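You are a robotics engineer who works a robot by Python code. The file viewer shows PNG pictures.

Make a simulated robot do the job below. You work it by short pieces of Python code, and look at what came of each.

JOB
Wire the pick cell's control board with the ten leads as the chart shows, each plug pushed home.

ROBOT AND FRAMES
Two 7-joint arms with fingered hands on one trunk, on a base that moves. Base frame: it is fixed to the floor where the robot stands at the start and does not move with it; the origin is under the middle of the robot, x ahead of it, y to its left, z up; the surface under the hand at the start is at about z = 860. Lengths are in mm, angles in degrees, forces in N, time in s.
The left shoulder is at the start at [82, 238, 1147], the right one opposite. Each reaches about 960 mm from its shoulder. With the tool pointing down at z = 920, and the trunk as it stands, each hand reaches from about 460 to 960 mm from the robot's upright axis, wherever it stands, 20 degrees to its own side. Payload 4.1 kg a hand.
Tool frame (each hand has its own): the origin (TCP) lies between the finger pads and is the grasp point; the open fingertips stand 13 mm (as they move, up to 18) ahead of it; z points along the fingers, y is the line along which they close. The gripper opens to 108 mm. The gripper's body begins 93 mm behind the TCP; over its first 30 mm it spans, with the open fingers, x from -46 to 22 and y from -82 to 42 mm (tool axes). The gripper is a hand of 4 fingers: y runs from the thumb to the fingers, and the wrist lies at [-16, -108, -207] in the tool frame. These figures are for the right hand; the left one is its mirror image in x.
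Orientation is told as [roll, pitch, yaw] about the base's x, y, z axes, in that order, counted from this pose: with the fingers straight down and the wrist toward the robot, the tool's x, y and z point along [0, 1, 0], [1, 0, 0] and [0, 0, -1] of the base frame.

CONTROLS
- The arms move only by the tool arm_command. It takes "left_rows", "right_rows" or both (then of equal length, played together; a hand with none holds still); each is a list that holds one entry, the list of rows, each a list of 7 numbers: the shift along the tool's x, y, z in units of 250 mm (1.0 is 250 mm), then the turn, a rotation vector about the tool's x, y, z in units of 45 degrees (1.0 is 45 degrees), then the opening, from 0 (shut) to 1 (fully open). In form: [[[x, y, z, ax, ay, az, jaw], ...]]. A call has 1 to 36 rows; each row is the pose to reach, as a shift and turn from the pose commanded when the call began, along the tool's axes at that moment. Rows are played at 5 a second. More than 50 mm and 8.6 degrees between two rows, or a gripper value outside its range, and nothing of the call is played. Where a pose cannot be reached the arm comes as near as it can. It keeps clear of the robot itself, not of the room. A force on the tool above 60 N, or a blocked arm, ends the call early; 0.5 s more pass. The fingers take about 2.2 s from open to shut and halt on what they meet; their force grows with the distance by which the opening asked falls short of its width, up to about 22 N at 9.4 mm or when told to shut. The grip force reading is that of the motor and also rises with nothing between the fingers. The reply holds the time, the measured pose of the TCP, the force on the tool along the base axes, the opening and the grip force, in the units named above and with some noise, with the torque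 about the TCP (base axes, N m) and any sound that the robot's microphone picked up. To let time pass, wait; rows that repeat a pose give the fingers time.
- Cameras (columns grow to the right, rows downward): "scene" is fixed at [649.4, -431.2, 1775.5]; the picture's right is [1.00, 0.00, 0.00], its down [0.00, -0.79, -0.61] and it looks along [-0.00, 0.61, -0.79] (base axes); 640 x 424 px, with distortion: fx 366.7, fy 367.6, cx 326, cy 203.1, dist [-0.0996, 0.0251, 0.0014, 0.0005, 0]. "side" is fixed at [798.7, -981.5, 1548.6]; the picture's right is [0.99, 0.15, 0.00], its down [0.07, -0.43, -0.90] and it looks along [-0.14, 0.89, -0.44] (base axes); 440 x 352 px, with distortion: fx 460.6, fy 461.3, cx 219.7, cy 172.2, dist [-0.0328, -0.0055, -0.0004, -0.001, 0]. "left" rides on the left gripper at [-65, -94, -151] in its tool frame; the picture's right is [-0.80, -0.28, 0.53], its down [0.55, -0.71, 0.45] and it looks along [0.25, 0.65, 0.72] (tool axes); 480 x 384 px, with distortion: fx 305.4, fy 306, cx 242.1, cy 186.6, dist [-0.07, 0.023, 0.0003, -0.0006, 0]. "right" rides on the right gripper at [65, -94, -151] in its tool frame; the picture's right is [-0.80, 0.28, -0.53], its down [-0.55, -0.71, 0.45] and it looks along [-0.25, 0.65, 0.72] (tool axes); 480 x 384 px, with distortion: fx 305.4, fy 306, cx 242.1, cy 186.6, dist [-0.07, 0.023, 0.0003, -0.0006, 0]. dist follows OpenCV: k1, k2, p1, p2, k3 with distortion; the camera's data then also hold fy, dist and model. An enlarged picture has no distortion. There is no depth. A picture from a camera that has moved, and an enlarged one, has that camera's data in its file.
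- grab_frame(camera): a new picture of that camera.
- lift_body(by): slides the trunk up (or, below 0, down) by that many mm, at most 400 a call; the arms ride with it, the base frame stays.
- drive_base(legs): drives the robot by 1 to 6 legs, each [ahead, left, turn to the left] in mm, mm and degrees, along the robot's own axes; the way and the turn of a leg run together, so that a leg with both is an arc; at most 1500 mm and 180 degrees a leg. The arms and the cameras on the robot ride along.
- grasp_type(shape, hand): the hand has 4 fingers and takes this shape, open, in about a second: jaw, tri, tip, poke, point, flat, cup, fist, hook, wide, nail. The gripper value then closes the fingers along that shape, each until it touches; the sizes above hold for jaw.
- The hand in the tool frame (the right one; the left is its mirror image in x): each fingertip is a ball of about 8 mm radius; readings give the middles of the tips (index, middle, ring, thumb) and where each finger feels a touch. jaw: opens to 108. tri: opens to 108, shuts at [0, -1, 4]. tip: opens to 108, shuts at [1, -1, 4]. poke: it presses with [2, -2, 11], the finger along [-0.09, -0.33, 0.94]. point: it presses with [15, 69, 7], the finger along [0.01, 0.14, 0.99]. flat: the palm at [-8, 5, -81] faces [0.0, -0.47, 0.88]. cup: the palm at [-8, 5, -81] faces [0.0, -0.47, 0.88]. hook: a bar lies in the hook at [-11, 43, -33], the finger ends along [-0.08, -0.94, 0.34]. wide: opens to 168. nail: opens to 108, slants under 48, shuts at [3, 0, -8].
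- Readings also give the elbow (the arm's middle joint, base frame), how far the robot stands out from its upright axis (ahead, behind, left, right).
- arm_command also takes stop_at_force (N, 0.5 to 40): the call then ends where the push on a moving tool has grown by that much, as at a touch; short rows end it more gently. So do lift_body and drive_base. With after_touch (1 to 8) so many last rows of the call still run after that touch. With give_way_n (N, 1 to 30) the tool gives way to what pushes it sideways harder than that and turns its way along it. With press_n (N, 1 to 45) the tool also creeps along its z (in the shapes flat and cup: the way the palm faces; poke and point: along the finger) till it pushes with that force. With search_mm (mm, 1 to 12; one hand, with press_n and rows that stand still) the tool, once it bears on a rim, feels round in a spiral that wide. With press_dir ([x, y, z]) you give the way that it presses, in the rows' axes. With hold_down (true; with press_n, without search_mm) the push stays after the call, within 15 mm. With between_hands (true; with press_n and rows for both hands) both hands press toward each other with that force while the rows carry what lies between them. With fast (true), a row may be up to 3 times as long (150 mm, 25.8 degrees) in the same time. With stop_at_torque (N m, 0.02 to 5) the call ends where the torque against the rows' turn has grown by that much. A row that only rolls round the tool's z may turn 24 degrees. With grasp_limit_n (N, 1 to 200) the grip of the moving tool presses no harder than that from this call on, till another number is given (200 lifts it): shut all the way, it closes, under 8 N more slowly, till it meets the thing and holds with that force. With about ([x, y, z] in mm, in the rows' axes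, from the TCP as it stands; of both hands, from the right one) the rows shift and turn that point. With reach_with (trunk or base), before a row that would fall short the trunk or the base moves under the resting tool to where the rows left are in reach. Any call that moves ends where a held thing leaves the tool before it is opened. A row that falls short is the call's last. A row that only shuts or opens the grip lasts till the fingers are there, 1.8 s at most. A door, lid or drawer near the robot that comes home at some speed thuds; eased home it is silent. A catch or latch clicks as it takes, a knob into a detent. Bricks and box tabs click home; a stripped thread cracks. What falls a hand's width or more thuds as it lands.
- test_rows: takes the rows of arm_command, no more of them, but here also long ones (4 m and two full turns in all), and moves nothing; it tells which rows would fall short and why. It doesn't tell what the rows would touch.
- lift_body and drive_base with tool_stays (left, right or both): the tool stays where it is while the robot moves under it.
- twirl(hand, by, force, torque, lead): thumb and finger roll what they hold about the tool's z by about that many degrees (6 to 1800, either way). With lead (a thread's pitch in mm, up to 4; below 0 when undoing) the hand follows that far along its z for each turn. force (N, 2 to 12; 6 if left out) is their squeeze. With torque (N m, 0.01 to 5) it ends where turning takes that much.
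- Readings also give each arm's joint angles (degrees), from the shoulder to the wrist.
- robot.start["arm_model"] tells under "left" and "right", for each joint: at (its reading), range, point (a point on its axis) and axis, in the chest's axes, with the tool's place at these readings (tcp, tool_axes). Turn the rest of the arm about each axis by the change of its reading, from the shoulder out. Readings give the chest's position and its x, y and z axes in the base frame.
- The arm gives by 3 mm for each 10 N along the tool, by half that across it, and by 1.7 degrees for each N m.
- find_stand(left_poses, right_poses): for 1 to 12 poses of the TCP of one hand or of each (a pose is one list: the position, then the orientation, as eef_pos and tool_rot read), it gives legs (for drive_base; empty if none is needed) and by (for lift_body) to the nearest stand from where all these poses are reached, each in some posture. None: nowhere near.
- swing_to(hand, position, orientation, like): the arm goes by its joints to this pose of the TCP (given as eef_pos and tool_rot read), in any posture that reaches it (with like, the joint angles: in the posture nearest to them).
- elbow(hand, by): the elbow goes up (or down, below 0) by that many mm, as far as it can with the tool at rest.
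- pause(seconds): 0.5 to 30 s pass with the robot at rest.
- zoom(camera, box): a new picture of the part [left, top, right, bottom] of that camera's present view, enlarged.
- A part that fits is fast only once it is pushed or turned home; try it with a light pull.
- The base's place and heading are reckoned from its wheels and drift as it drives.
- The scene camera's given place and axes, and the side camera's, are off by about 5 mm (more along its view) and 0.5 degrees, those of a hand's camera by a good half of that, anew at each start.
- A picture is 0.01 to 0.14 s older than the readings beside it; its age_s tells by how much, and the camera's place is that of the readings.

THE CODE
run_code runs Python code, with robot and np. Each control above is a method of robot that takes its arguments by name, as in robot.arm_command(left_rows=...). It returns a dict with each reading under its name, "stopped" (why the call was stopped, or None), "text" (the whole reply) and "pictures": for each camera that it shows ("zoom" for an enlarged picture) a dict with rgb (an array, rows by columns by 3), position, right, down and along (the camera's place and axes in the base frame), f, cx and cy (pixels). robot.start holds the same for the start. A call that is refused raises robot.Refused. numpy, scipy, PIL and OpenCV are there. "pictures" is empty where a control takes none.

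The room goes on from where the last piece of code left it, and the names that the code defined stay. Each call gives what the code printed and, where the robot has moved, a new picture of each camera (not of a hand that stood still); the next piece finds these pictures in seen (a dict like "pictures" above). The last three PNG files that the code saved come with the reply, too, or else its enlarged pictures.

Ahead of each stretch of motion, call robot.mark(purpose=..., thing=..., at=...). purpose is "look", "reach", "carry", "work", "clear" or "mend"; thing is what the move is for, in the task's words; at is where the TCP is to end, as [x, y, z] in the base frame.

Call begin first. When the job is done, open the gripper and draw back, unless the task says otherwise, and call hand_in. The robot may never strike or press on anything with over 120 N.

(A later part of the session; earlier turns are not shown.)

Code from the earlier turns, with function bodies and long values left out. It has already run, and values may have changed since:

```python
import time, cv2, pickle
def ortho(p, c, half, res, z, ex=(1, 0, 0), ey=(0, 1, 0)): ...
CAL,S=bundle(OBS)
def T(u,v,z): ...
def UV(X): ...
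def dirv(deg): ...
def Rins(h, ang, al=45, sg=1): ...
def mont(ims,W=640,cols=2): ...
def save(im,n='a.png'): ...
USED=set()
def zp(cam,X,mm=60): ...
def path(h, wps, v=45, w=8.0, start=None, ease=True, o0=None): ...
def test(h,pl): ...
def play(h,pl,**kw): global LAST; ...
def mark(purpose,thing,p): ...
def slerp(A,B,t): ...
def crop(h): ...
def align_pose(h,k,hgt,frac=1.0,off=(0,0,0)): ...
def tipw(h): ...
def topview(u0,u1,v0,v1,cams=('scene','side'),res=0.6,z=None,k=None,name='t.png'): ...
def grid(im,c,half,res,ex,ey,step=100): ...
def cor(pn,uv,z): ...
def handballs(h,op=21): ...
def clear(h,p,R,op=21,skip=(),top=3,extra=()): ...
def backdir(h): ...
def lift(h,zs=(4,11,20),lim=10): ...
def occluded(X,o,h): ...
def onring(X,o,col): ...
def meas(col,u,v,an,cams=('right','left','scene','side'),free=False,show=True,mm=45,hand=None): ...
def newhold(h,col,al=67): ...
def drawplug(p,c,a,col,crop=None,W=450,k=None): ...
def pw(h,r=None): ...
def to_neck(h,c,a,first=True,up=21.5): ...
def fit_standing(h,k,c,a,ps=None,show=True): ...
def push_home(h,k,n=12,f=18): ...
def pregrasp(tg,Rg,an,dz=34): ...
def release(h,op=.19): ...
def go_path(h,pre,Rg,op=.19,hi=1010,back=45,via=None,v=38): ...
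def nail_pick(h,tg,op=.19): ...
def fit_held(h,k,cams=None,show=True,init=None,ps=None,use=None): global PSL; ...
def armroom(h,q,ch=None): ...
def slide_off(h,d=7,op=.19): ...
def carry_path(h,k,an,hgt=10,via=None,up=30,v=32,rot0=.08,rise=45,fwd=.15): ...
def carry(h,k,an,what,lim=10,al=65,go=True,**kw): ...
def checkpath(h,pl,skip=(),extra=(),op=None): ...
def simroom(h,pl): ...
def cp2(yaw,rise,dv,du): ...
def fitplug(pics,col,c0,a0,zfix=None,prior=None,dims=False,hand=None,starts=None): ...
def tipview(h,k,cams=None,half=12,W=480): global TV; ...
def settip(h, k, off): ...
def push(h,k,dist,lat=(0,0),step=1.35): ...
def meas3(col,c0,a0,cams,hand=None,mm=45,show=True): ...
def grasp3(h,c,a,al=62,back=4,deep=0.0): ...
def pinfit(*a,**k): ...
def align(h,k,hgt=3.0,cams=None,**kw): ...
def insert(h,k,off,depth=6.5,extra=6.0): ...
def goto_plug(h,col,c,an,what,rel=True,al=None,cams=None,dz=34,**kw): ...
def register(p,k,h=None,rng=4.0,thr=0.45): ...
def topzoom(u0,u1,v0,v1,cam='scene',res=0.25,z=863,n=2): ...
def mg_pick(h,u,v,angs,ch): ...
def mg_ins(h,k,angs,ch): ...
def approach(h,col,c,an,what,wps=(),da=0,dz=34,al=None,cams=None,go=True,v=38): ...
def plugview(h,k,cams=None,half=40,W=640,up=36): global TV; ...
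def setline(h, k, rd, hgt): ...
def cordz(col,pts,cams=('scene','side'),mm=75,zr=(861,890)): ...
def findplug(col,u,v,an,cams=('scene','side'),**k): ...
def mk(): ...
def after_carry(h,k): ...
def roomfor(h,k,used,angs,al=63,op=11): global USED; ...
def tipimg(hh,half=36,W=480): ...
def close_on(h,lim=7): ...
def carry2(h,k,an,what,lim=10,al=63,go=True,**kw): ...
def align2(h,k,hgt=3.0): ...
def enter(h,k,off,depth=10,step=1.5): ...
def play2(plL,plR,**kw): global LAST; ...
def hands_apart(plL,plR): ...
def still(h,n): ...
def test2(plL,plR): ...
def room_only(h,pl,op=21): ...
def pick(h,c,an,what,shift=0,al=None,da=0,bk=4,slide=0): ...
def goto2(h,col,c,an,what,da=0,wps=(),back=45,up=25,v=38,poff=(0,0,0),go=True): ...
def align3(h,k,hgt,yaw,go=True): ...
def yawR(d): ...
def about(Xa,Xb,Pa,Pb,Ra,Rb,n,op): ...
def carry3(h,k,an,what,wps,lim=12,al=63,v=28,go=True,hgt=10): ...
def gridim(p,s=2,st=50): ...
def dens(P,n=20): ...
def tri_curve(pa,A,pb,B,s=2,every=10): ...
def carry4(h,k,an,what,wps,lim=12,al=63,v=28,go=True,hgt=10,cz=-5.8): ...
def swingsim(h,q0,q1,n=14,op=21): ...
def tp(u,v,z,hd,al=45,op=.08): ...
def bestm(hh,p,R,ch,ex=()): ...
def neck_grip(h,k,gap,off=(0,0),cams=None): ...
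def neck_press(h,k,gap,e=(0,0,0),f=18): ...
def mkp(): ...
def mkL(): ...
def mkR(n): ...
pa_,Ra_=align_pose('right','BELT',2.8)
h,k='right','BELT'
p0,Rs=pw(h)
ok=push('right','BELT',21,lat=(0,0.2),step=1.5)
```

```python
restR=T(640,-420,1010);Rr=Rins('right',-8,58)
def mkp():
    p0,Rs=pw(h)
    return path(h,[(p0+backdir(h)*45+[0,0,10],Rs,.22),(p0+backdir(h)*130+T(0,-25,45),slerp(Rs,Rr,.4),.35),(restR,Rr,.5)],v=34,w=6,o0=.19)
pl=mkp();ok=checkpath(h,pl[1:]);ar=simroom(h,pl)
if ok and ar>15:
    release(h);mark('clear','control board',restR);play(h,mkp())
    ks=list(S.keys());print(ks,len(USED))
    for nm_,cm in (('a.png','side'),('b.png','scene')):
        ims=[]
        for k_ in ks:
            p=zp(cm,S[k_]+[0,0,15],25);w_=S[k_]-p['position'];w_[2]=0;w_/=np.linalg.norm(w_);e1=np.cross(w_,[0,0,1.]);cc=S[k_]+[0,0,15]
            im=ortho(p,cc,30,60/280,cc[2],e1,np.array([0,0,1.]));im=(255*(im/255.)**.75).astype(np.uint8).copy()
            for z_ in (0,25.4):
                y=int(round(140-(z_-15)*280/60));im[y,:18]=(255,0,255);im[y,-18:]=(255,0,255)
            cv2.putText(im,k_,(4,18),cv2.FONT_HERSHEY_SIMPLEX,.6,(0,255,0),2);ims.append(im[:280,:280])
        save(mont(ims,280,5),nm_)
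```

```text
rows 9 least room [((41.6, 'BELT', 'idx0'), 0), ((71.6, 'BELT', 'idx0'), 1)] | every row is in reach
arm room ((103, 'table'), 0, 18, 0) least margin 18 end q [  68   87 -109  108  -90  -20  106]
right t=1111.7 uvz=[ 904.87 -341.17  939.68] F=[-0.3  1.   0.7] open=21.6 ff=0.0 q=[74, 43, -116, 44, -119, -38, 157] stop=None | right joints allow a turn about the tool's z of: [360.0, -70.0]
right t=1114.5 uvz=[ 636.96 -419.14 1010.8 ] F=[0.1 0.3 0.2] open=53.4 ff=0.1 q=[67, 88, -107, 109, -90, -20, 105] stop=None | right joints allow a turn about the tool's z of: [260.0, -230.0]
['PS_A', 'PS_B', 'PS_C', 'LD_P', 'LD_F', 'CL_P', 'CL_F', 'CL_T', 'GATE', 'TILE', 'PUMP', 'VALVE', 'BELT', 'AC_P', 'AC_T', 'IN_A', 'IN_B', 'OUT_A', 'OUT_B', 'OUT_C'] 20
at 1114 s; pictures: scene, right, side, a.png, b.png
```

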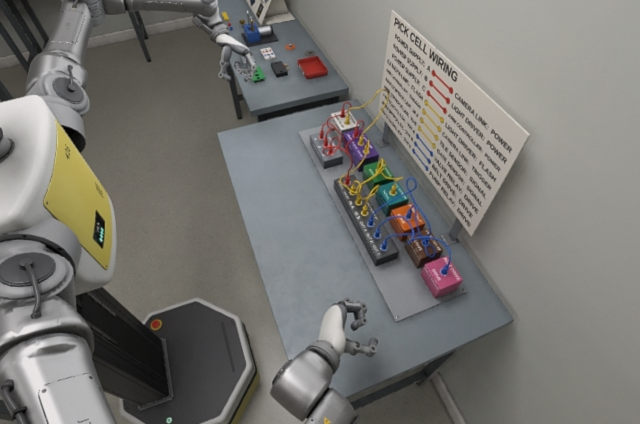

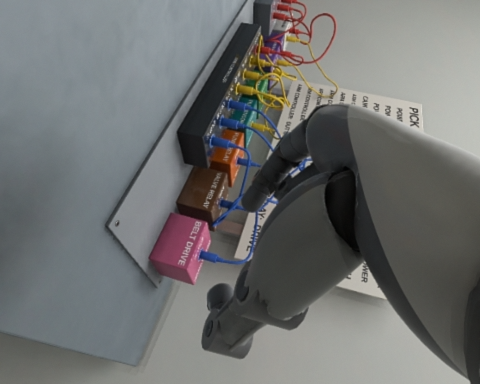

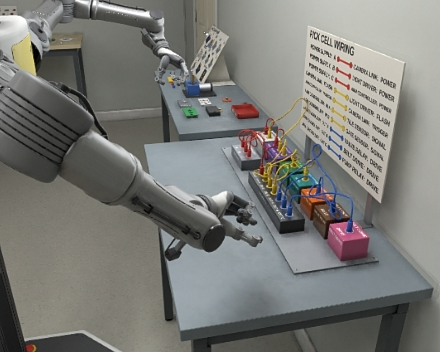

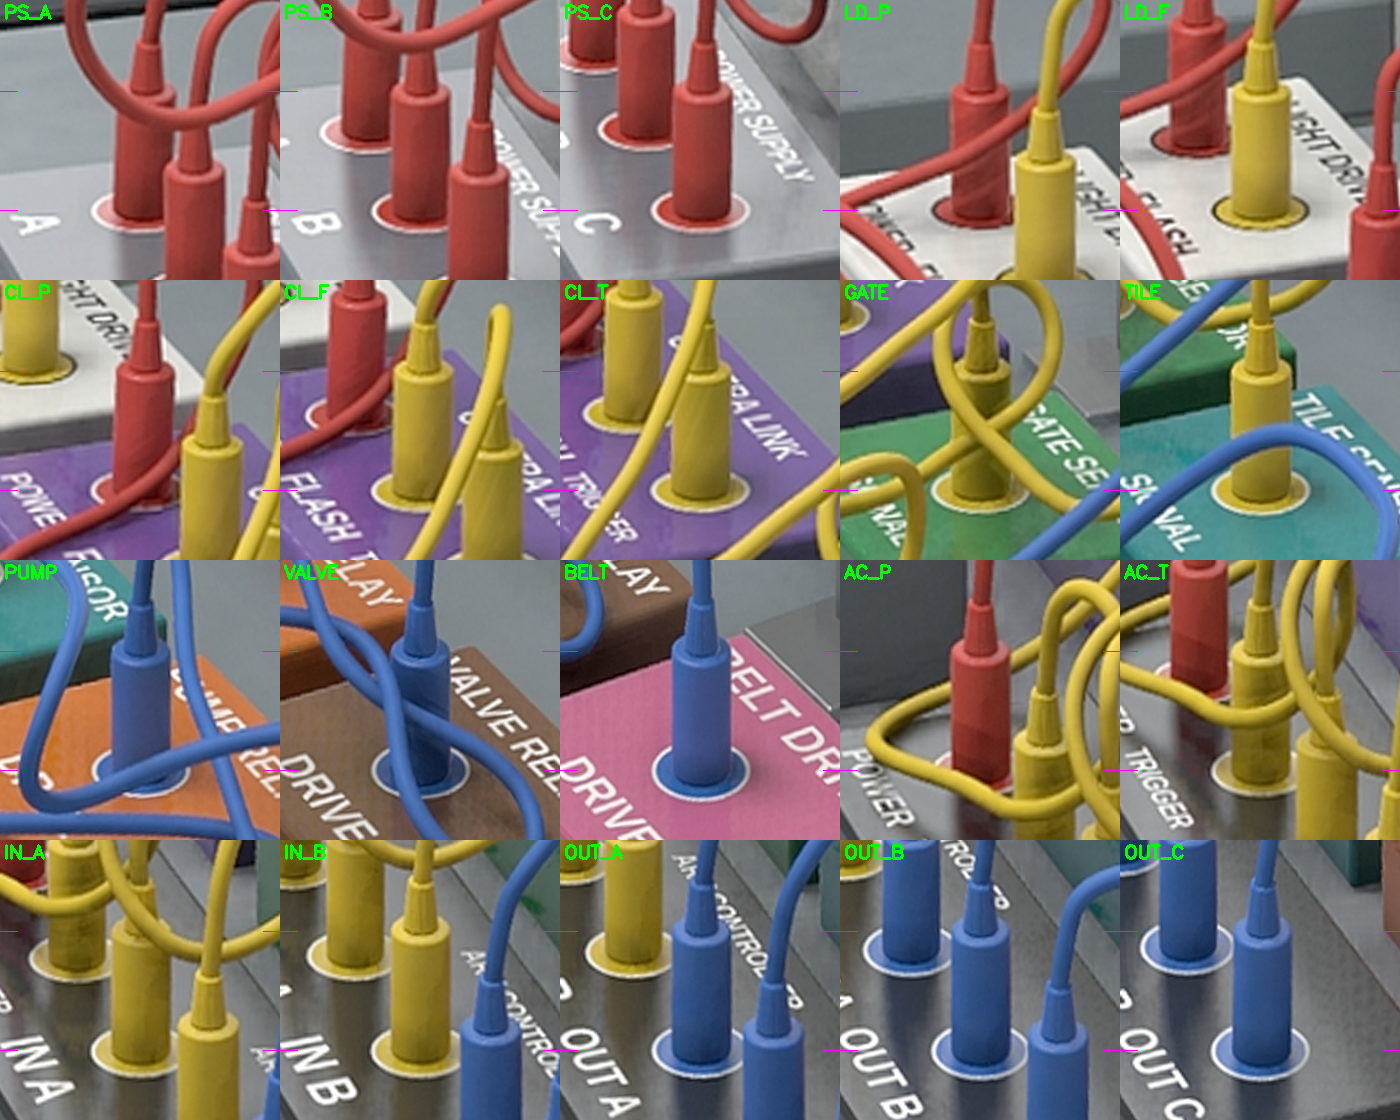

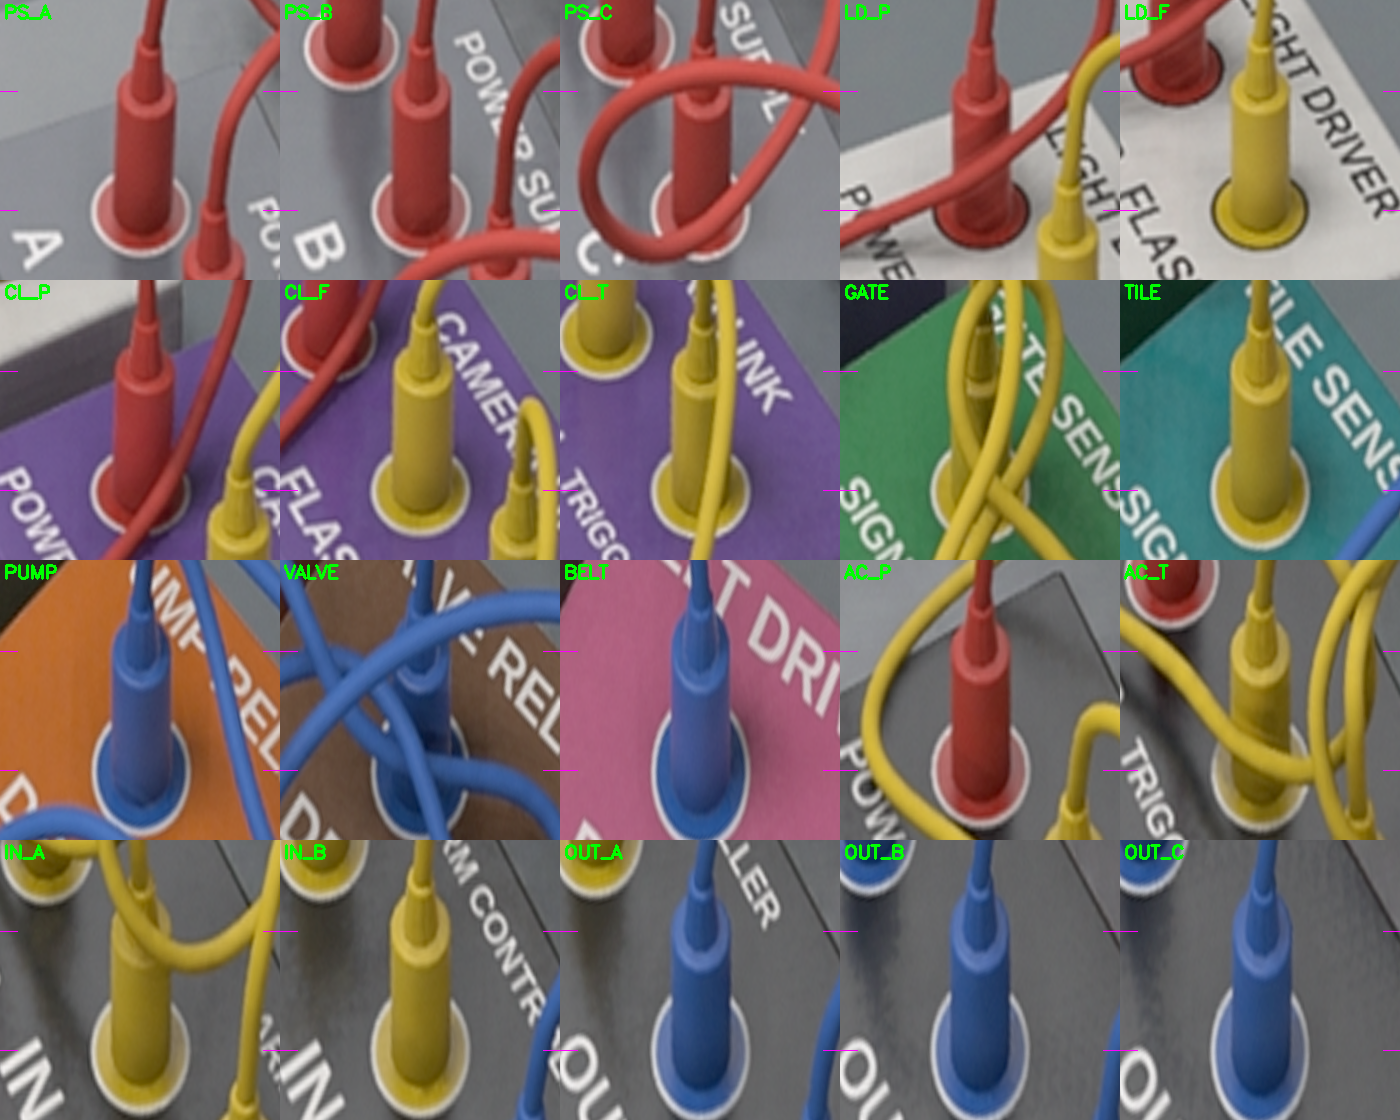

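```python
ims=[]
for k_ in ks:
    cm='left' if UV(S[k_])[1]>20 else 'right'
    p=zp(cm,S[k_]+[0,0,15],25)
    if p is None: ims.append(np.zeros((280,280,3),np.uint8));continue
    w_=S[k_]-p['position'];w_[2]=0;w_/=np.linalg.norm(w_);e1=np.cross(w_,[0,0,1.]);cc=S[k_]+[0,0,15]
    im=ortho(p,cc,30,60/280,cc[2],e1,np.array([0,0,1.]));im=(255*(im/255.)**.75).astype(np.uint8).copy()
    cv2.putText(im,k_,(4,18),cv2.FONT_HERSHEY_SIMPLEX,.6,(0,255,0),2);ims.append(im[:280,:280])
save(mont(ims,280,5),'a.png')
save(mont([zp('scene',T(860,170,960),190)['rgb'],zp('scene',T(860,-170,950),190)['rgb'],zp('side',T(860,150,960),170)['rgb'],zp('side',T(860,-170,950),170)['rgb']],800,2),'b.png')
p=zp('scene',T(1010,-10,1140),300);save(ortho(p,T(1008,-10,1140),290,0.6,1140,-dirv(90),np.array([0,0,1.])),'c.png')
```

```text
at 1114 s; pictures: a.png, b.png, c.png
```

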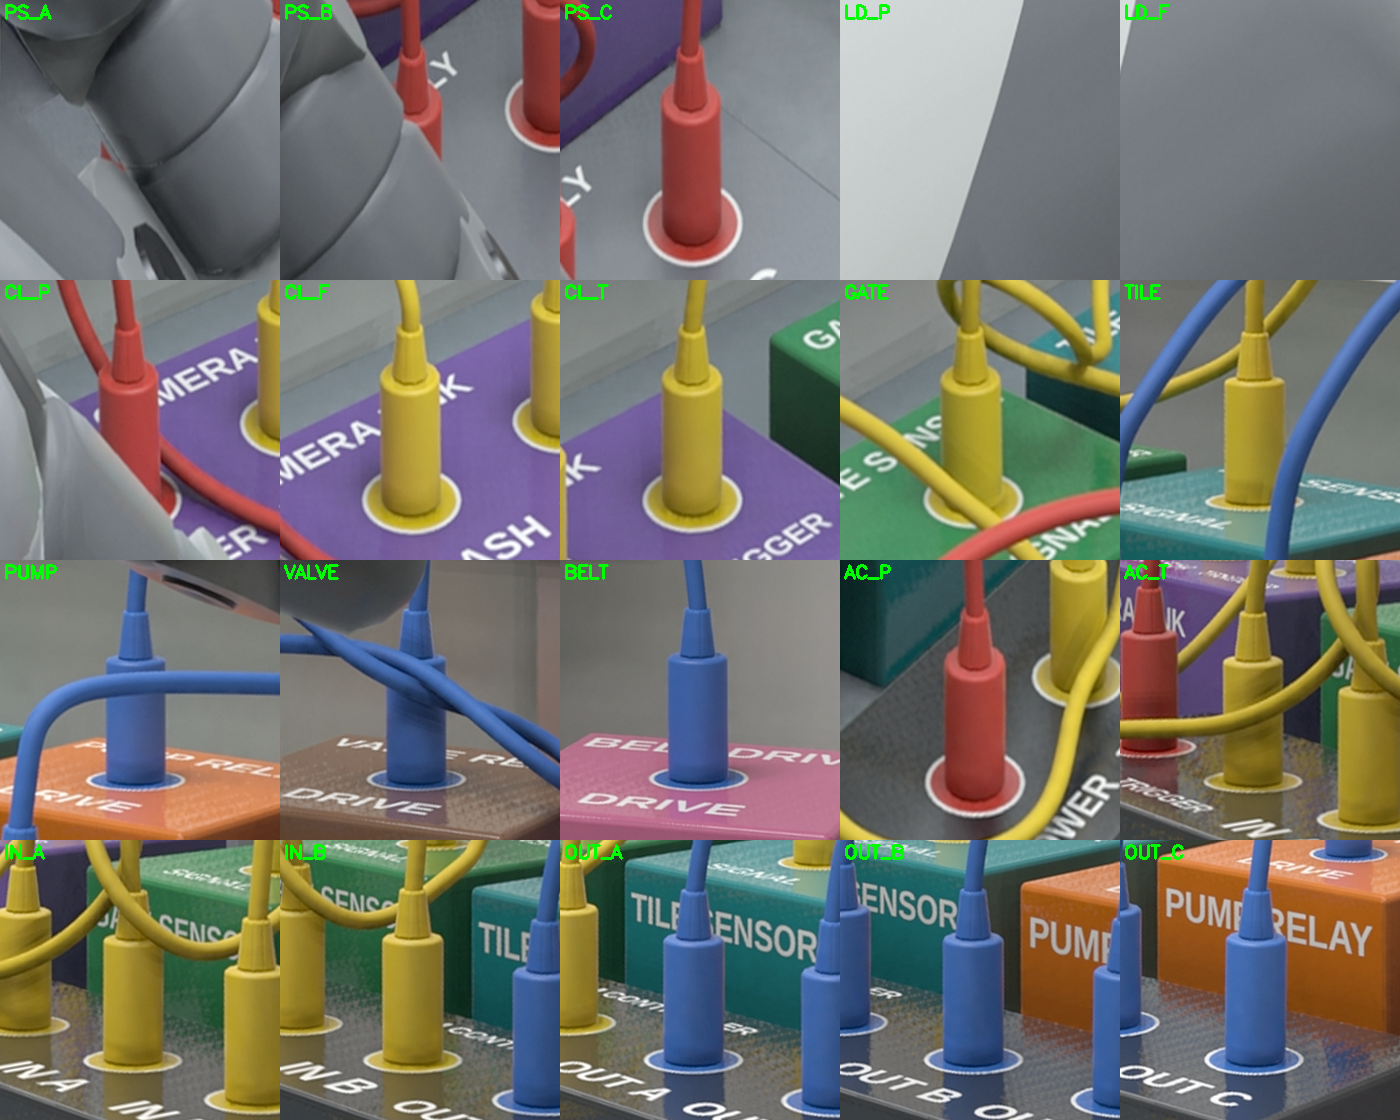

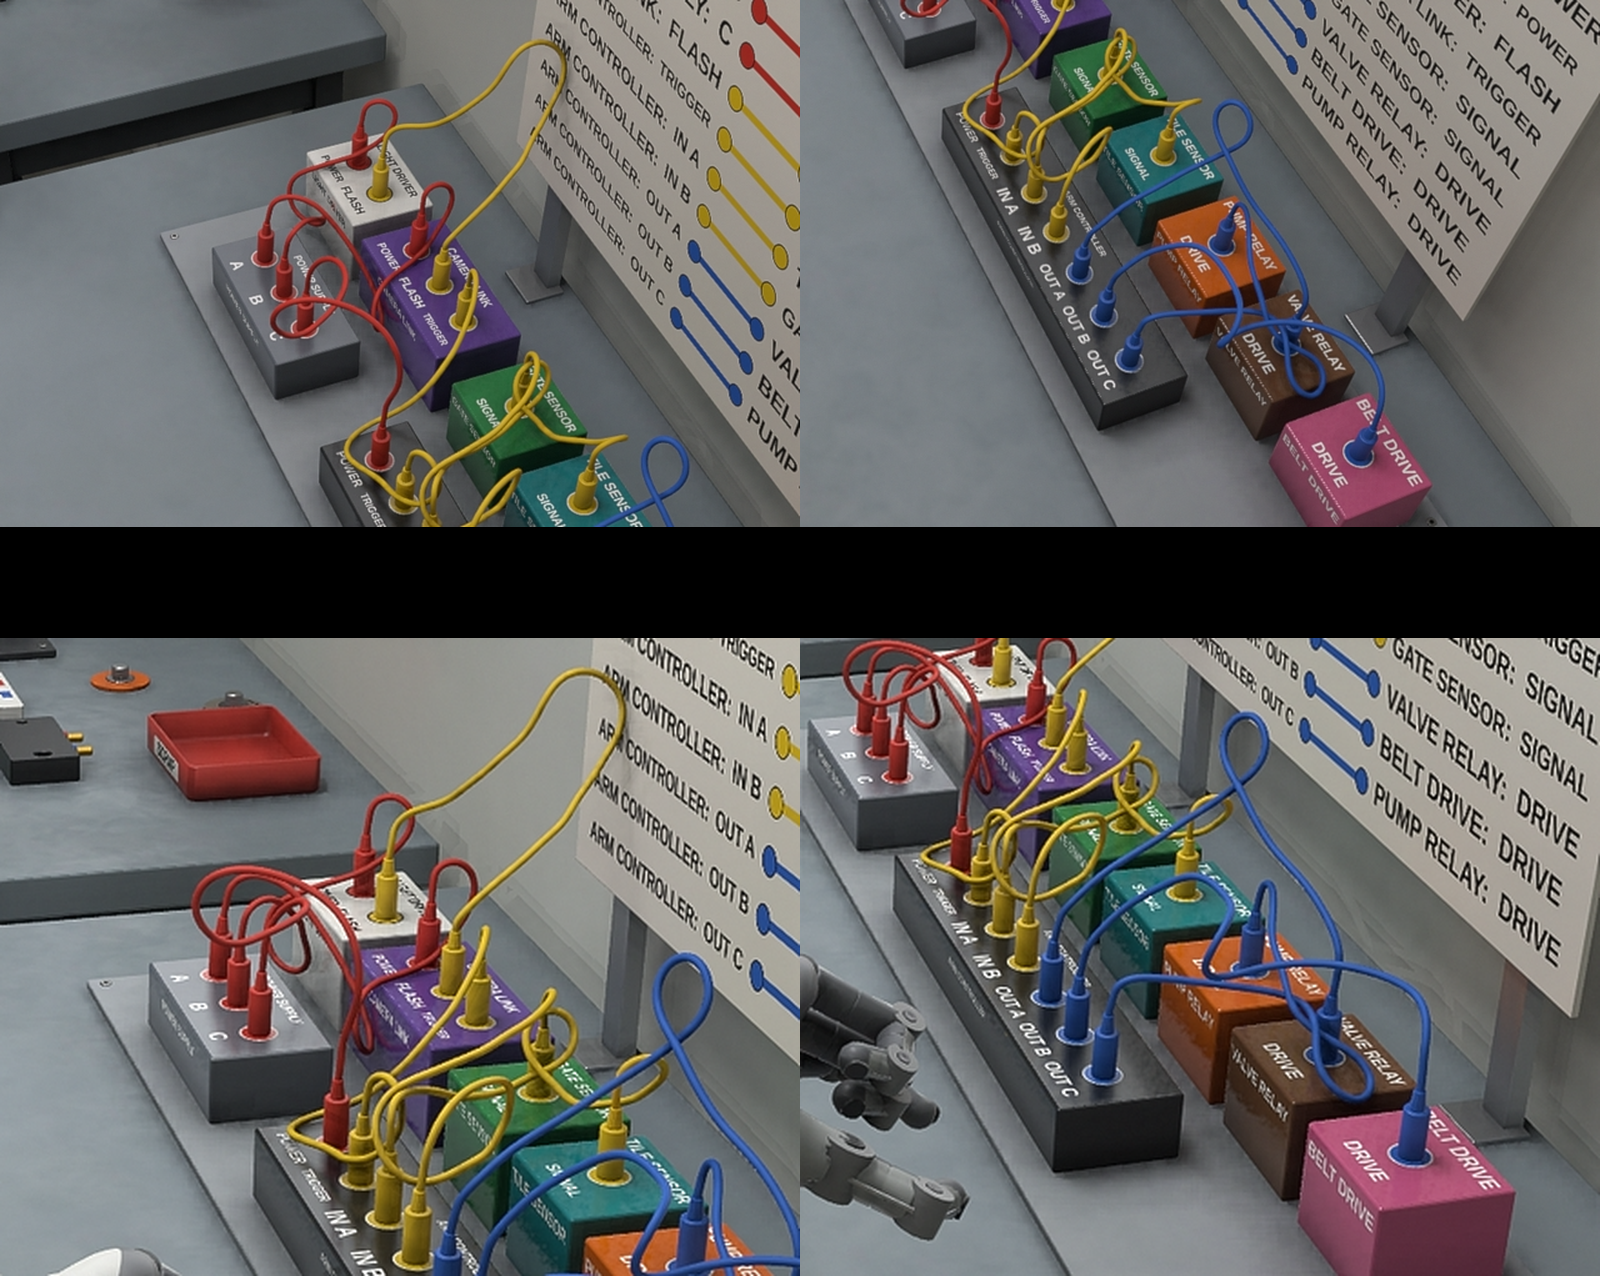

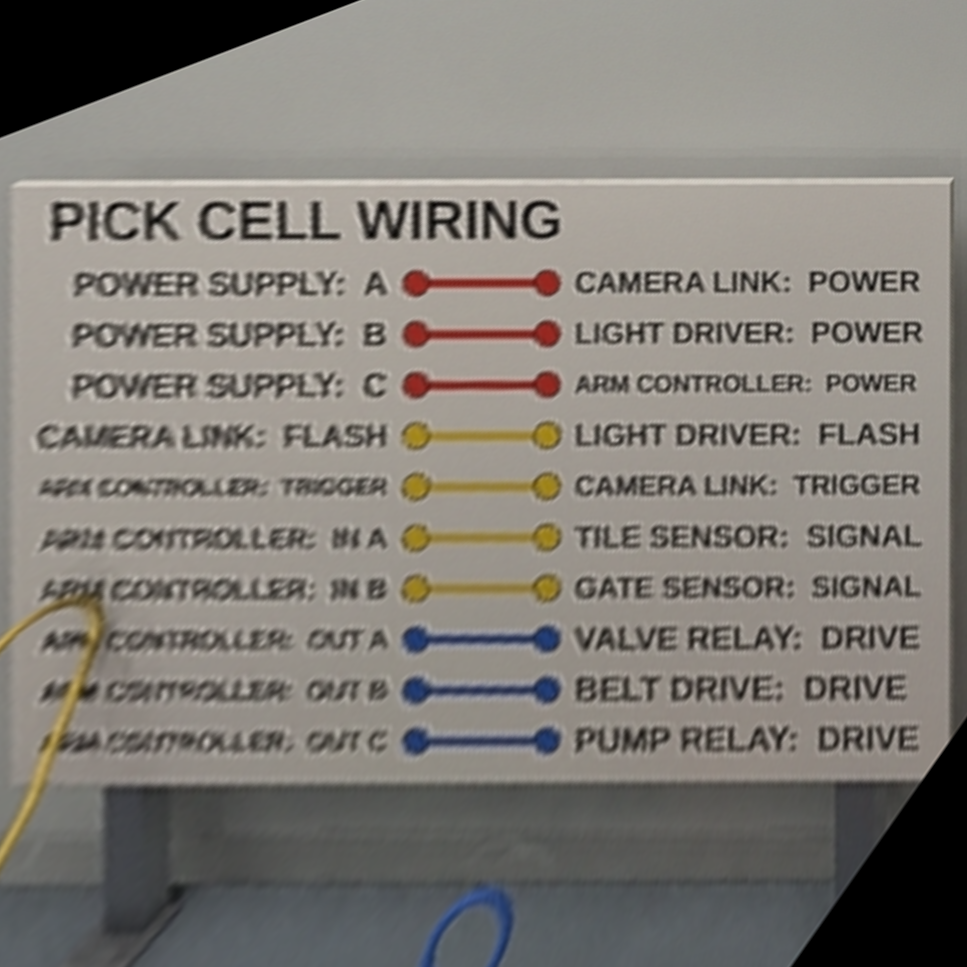

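Request:
hand_in()

```text
Handed in.
```

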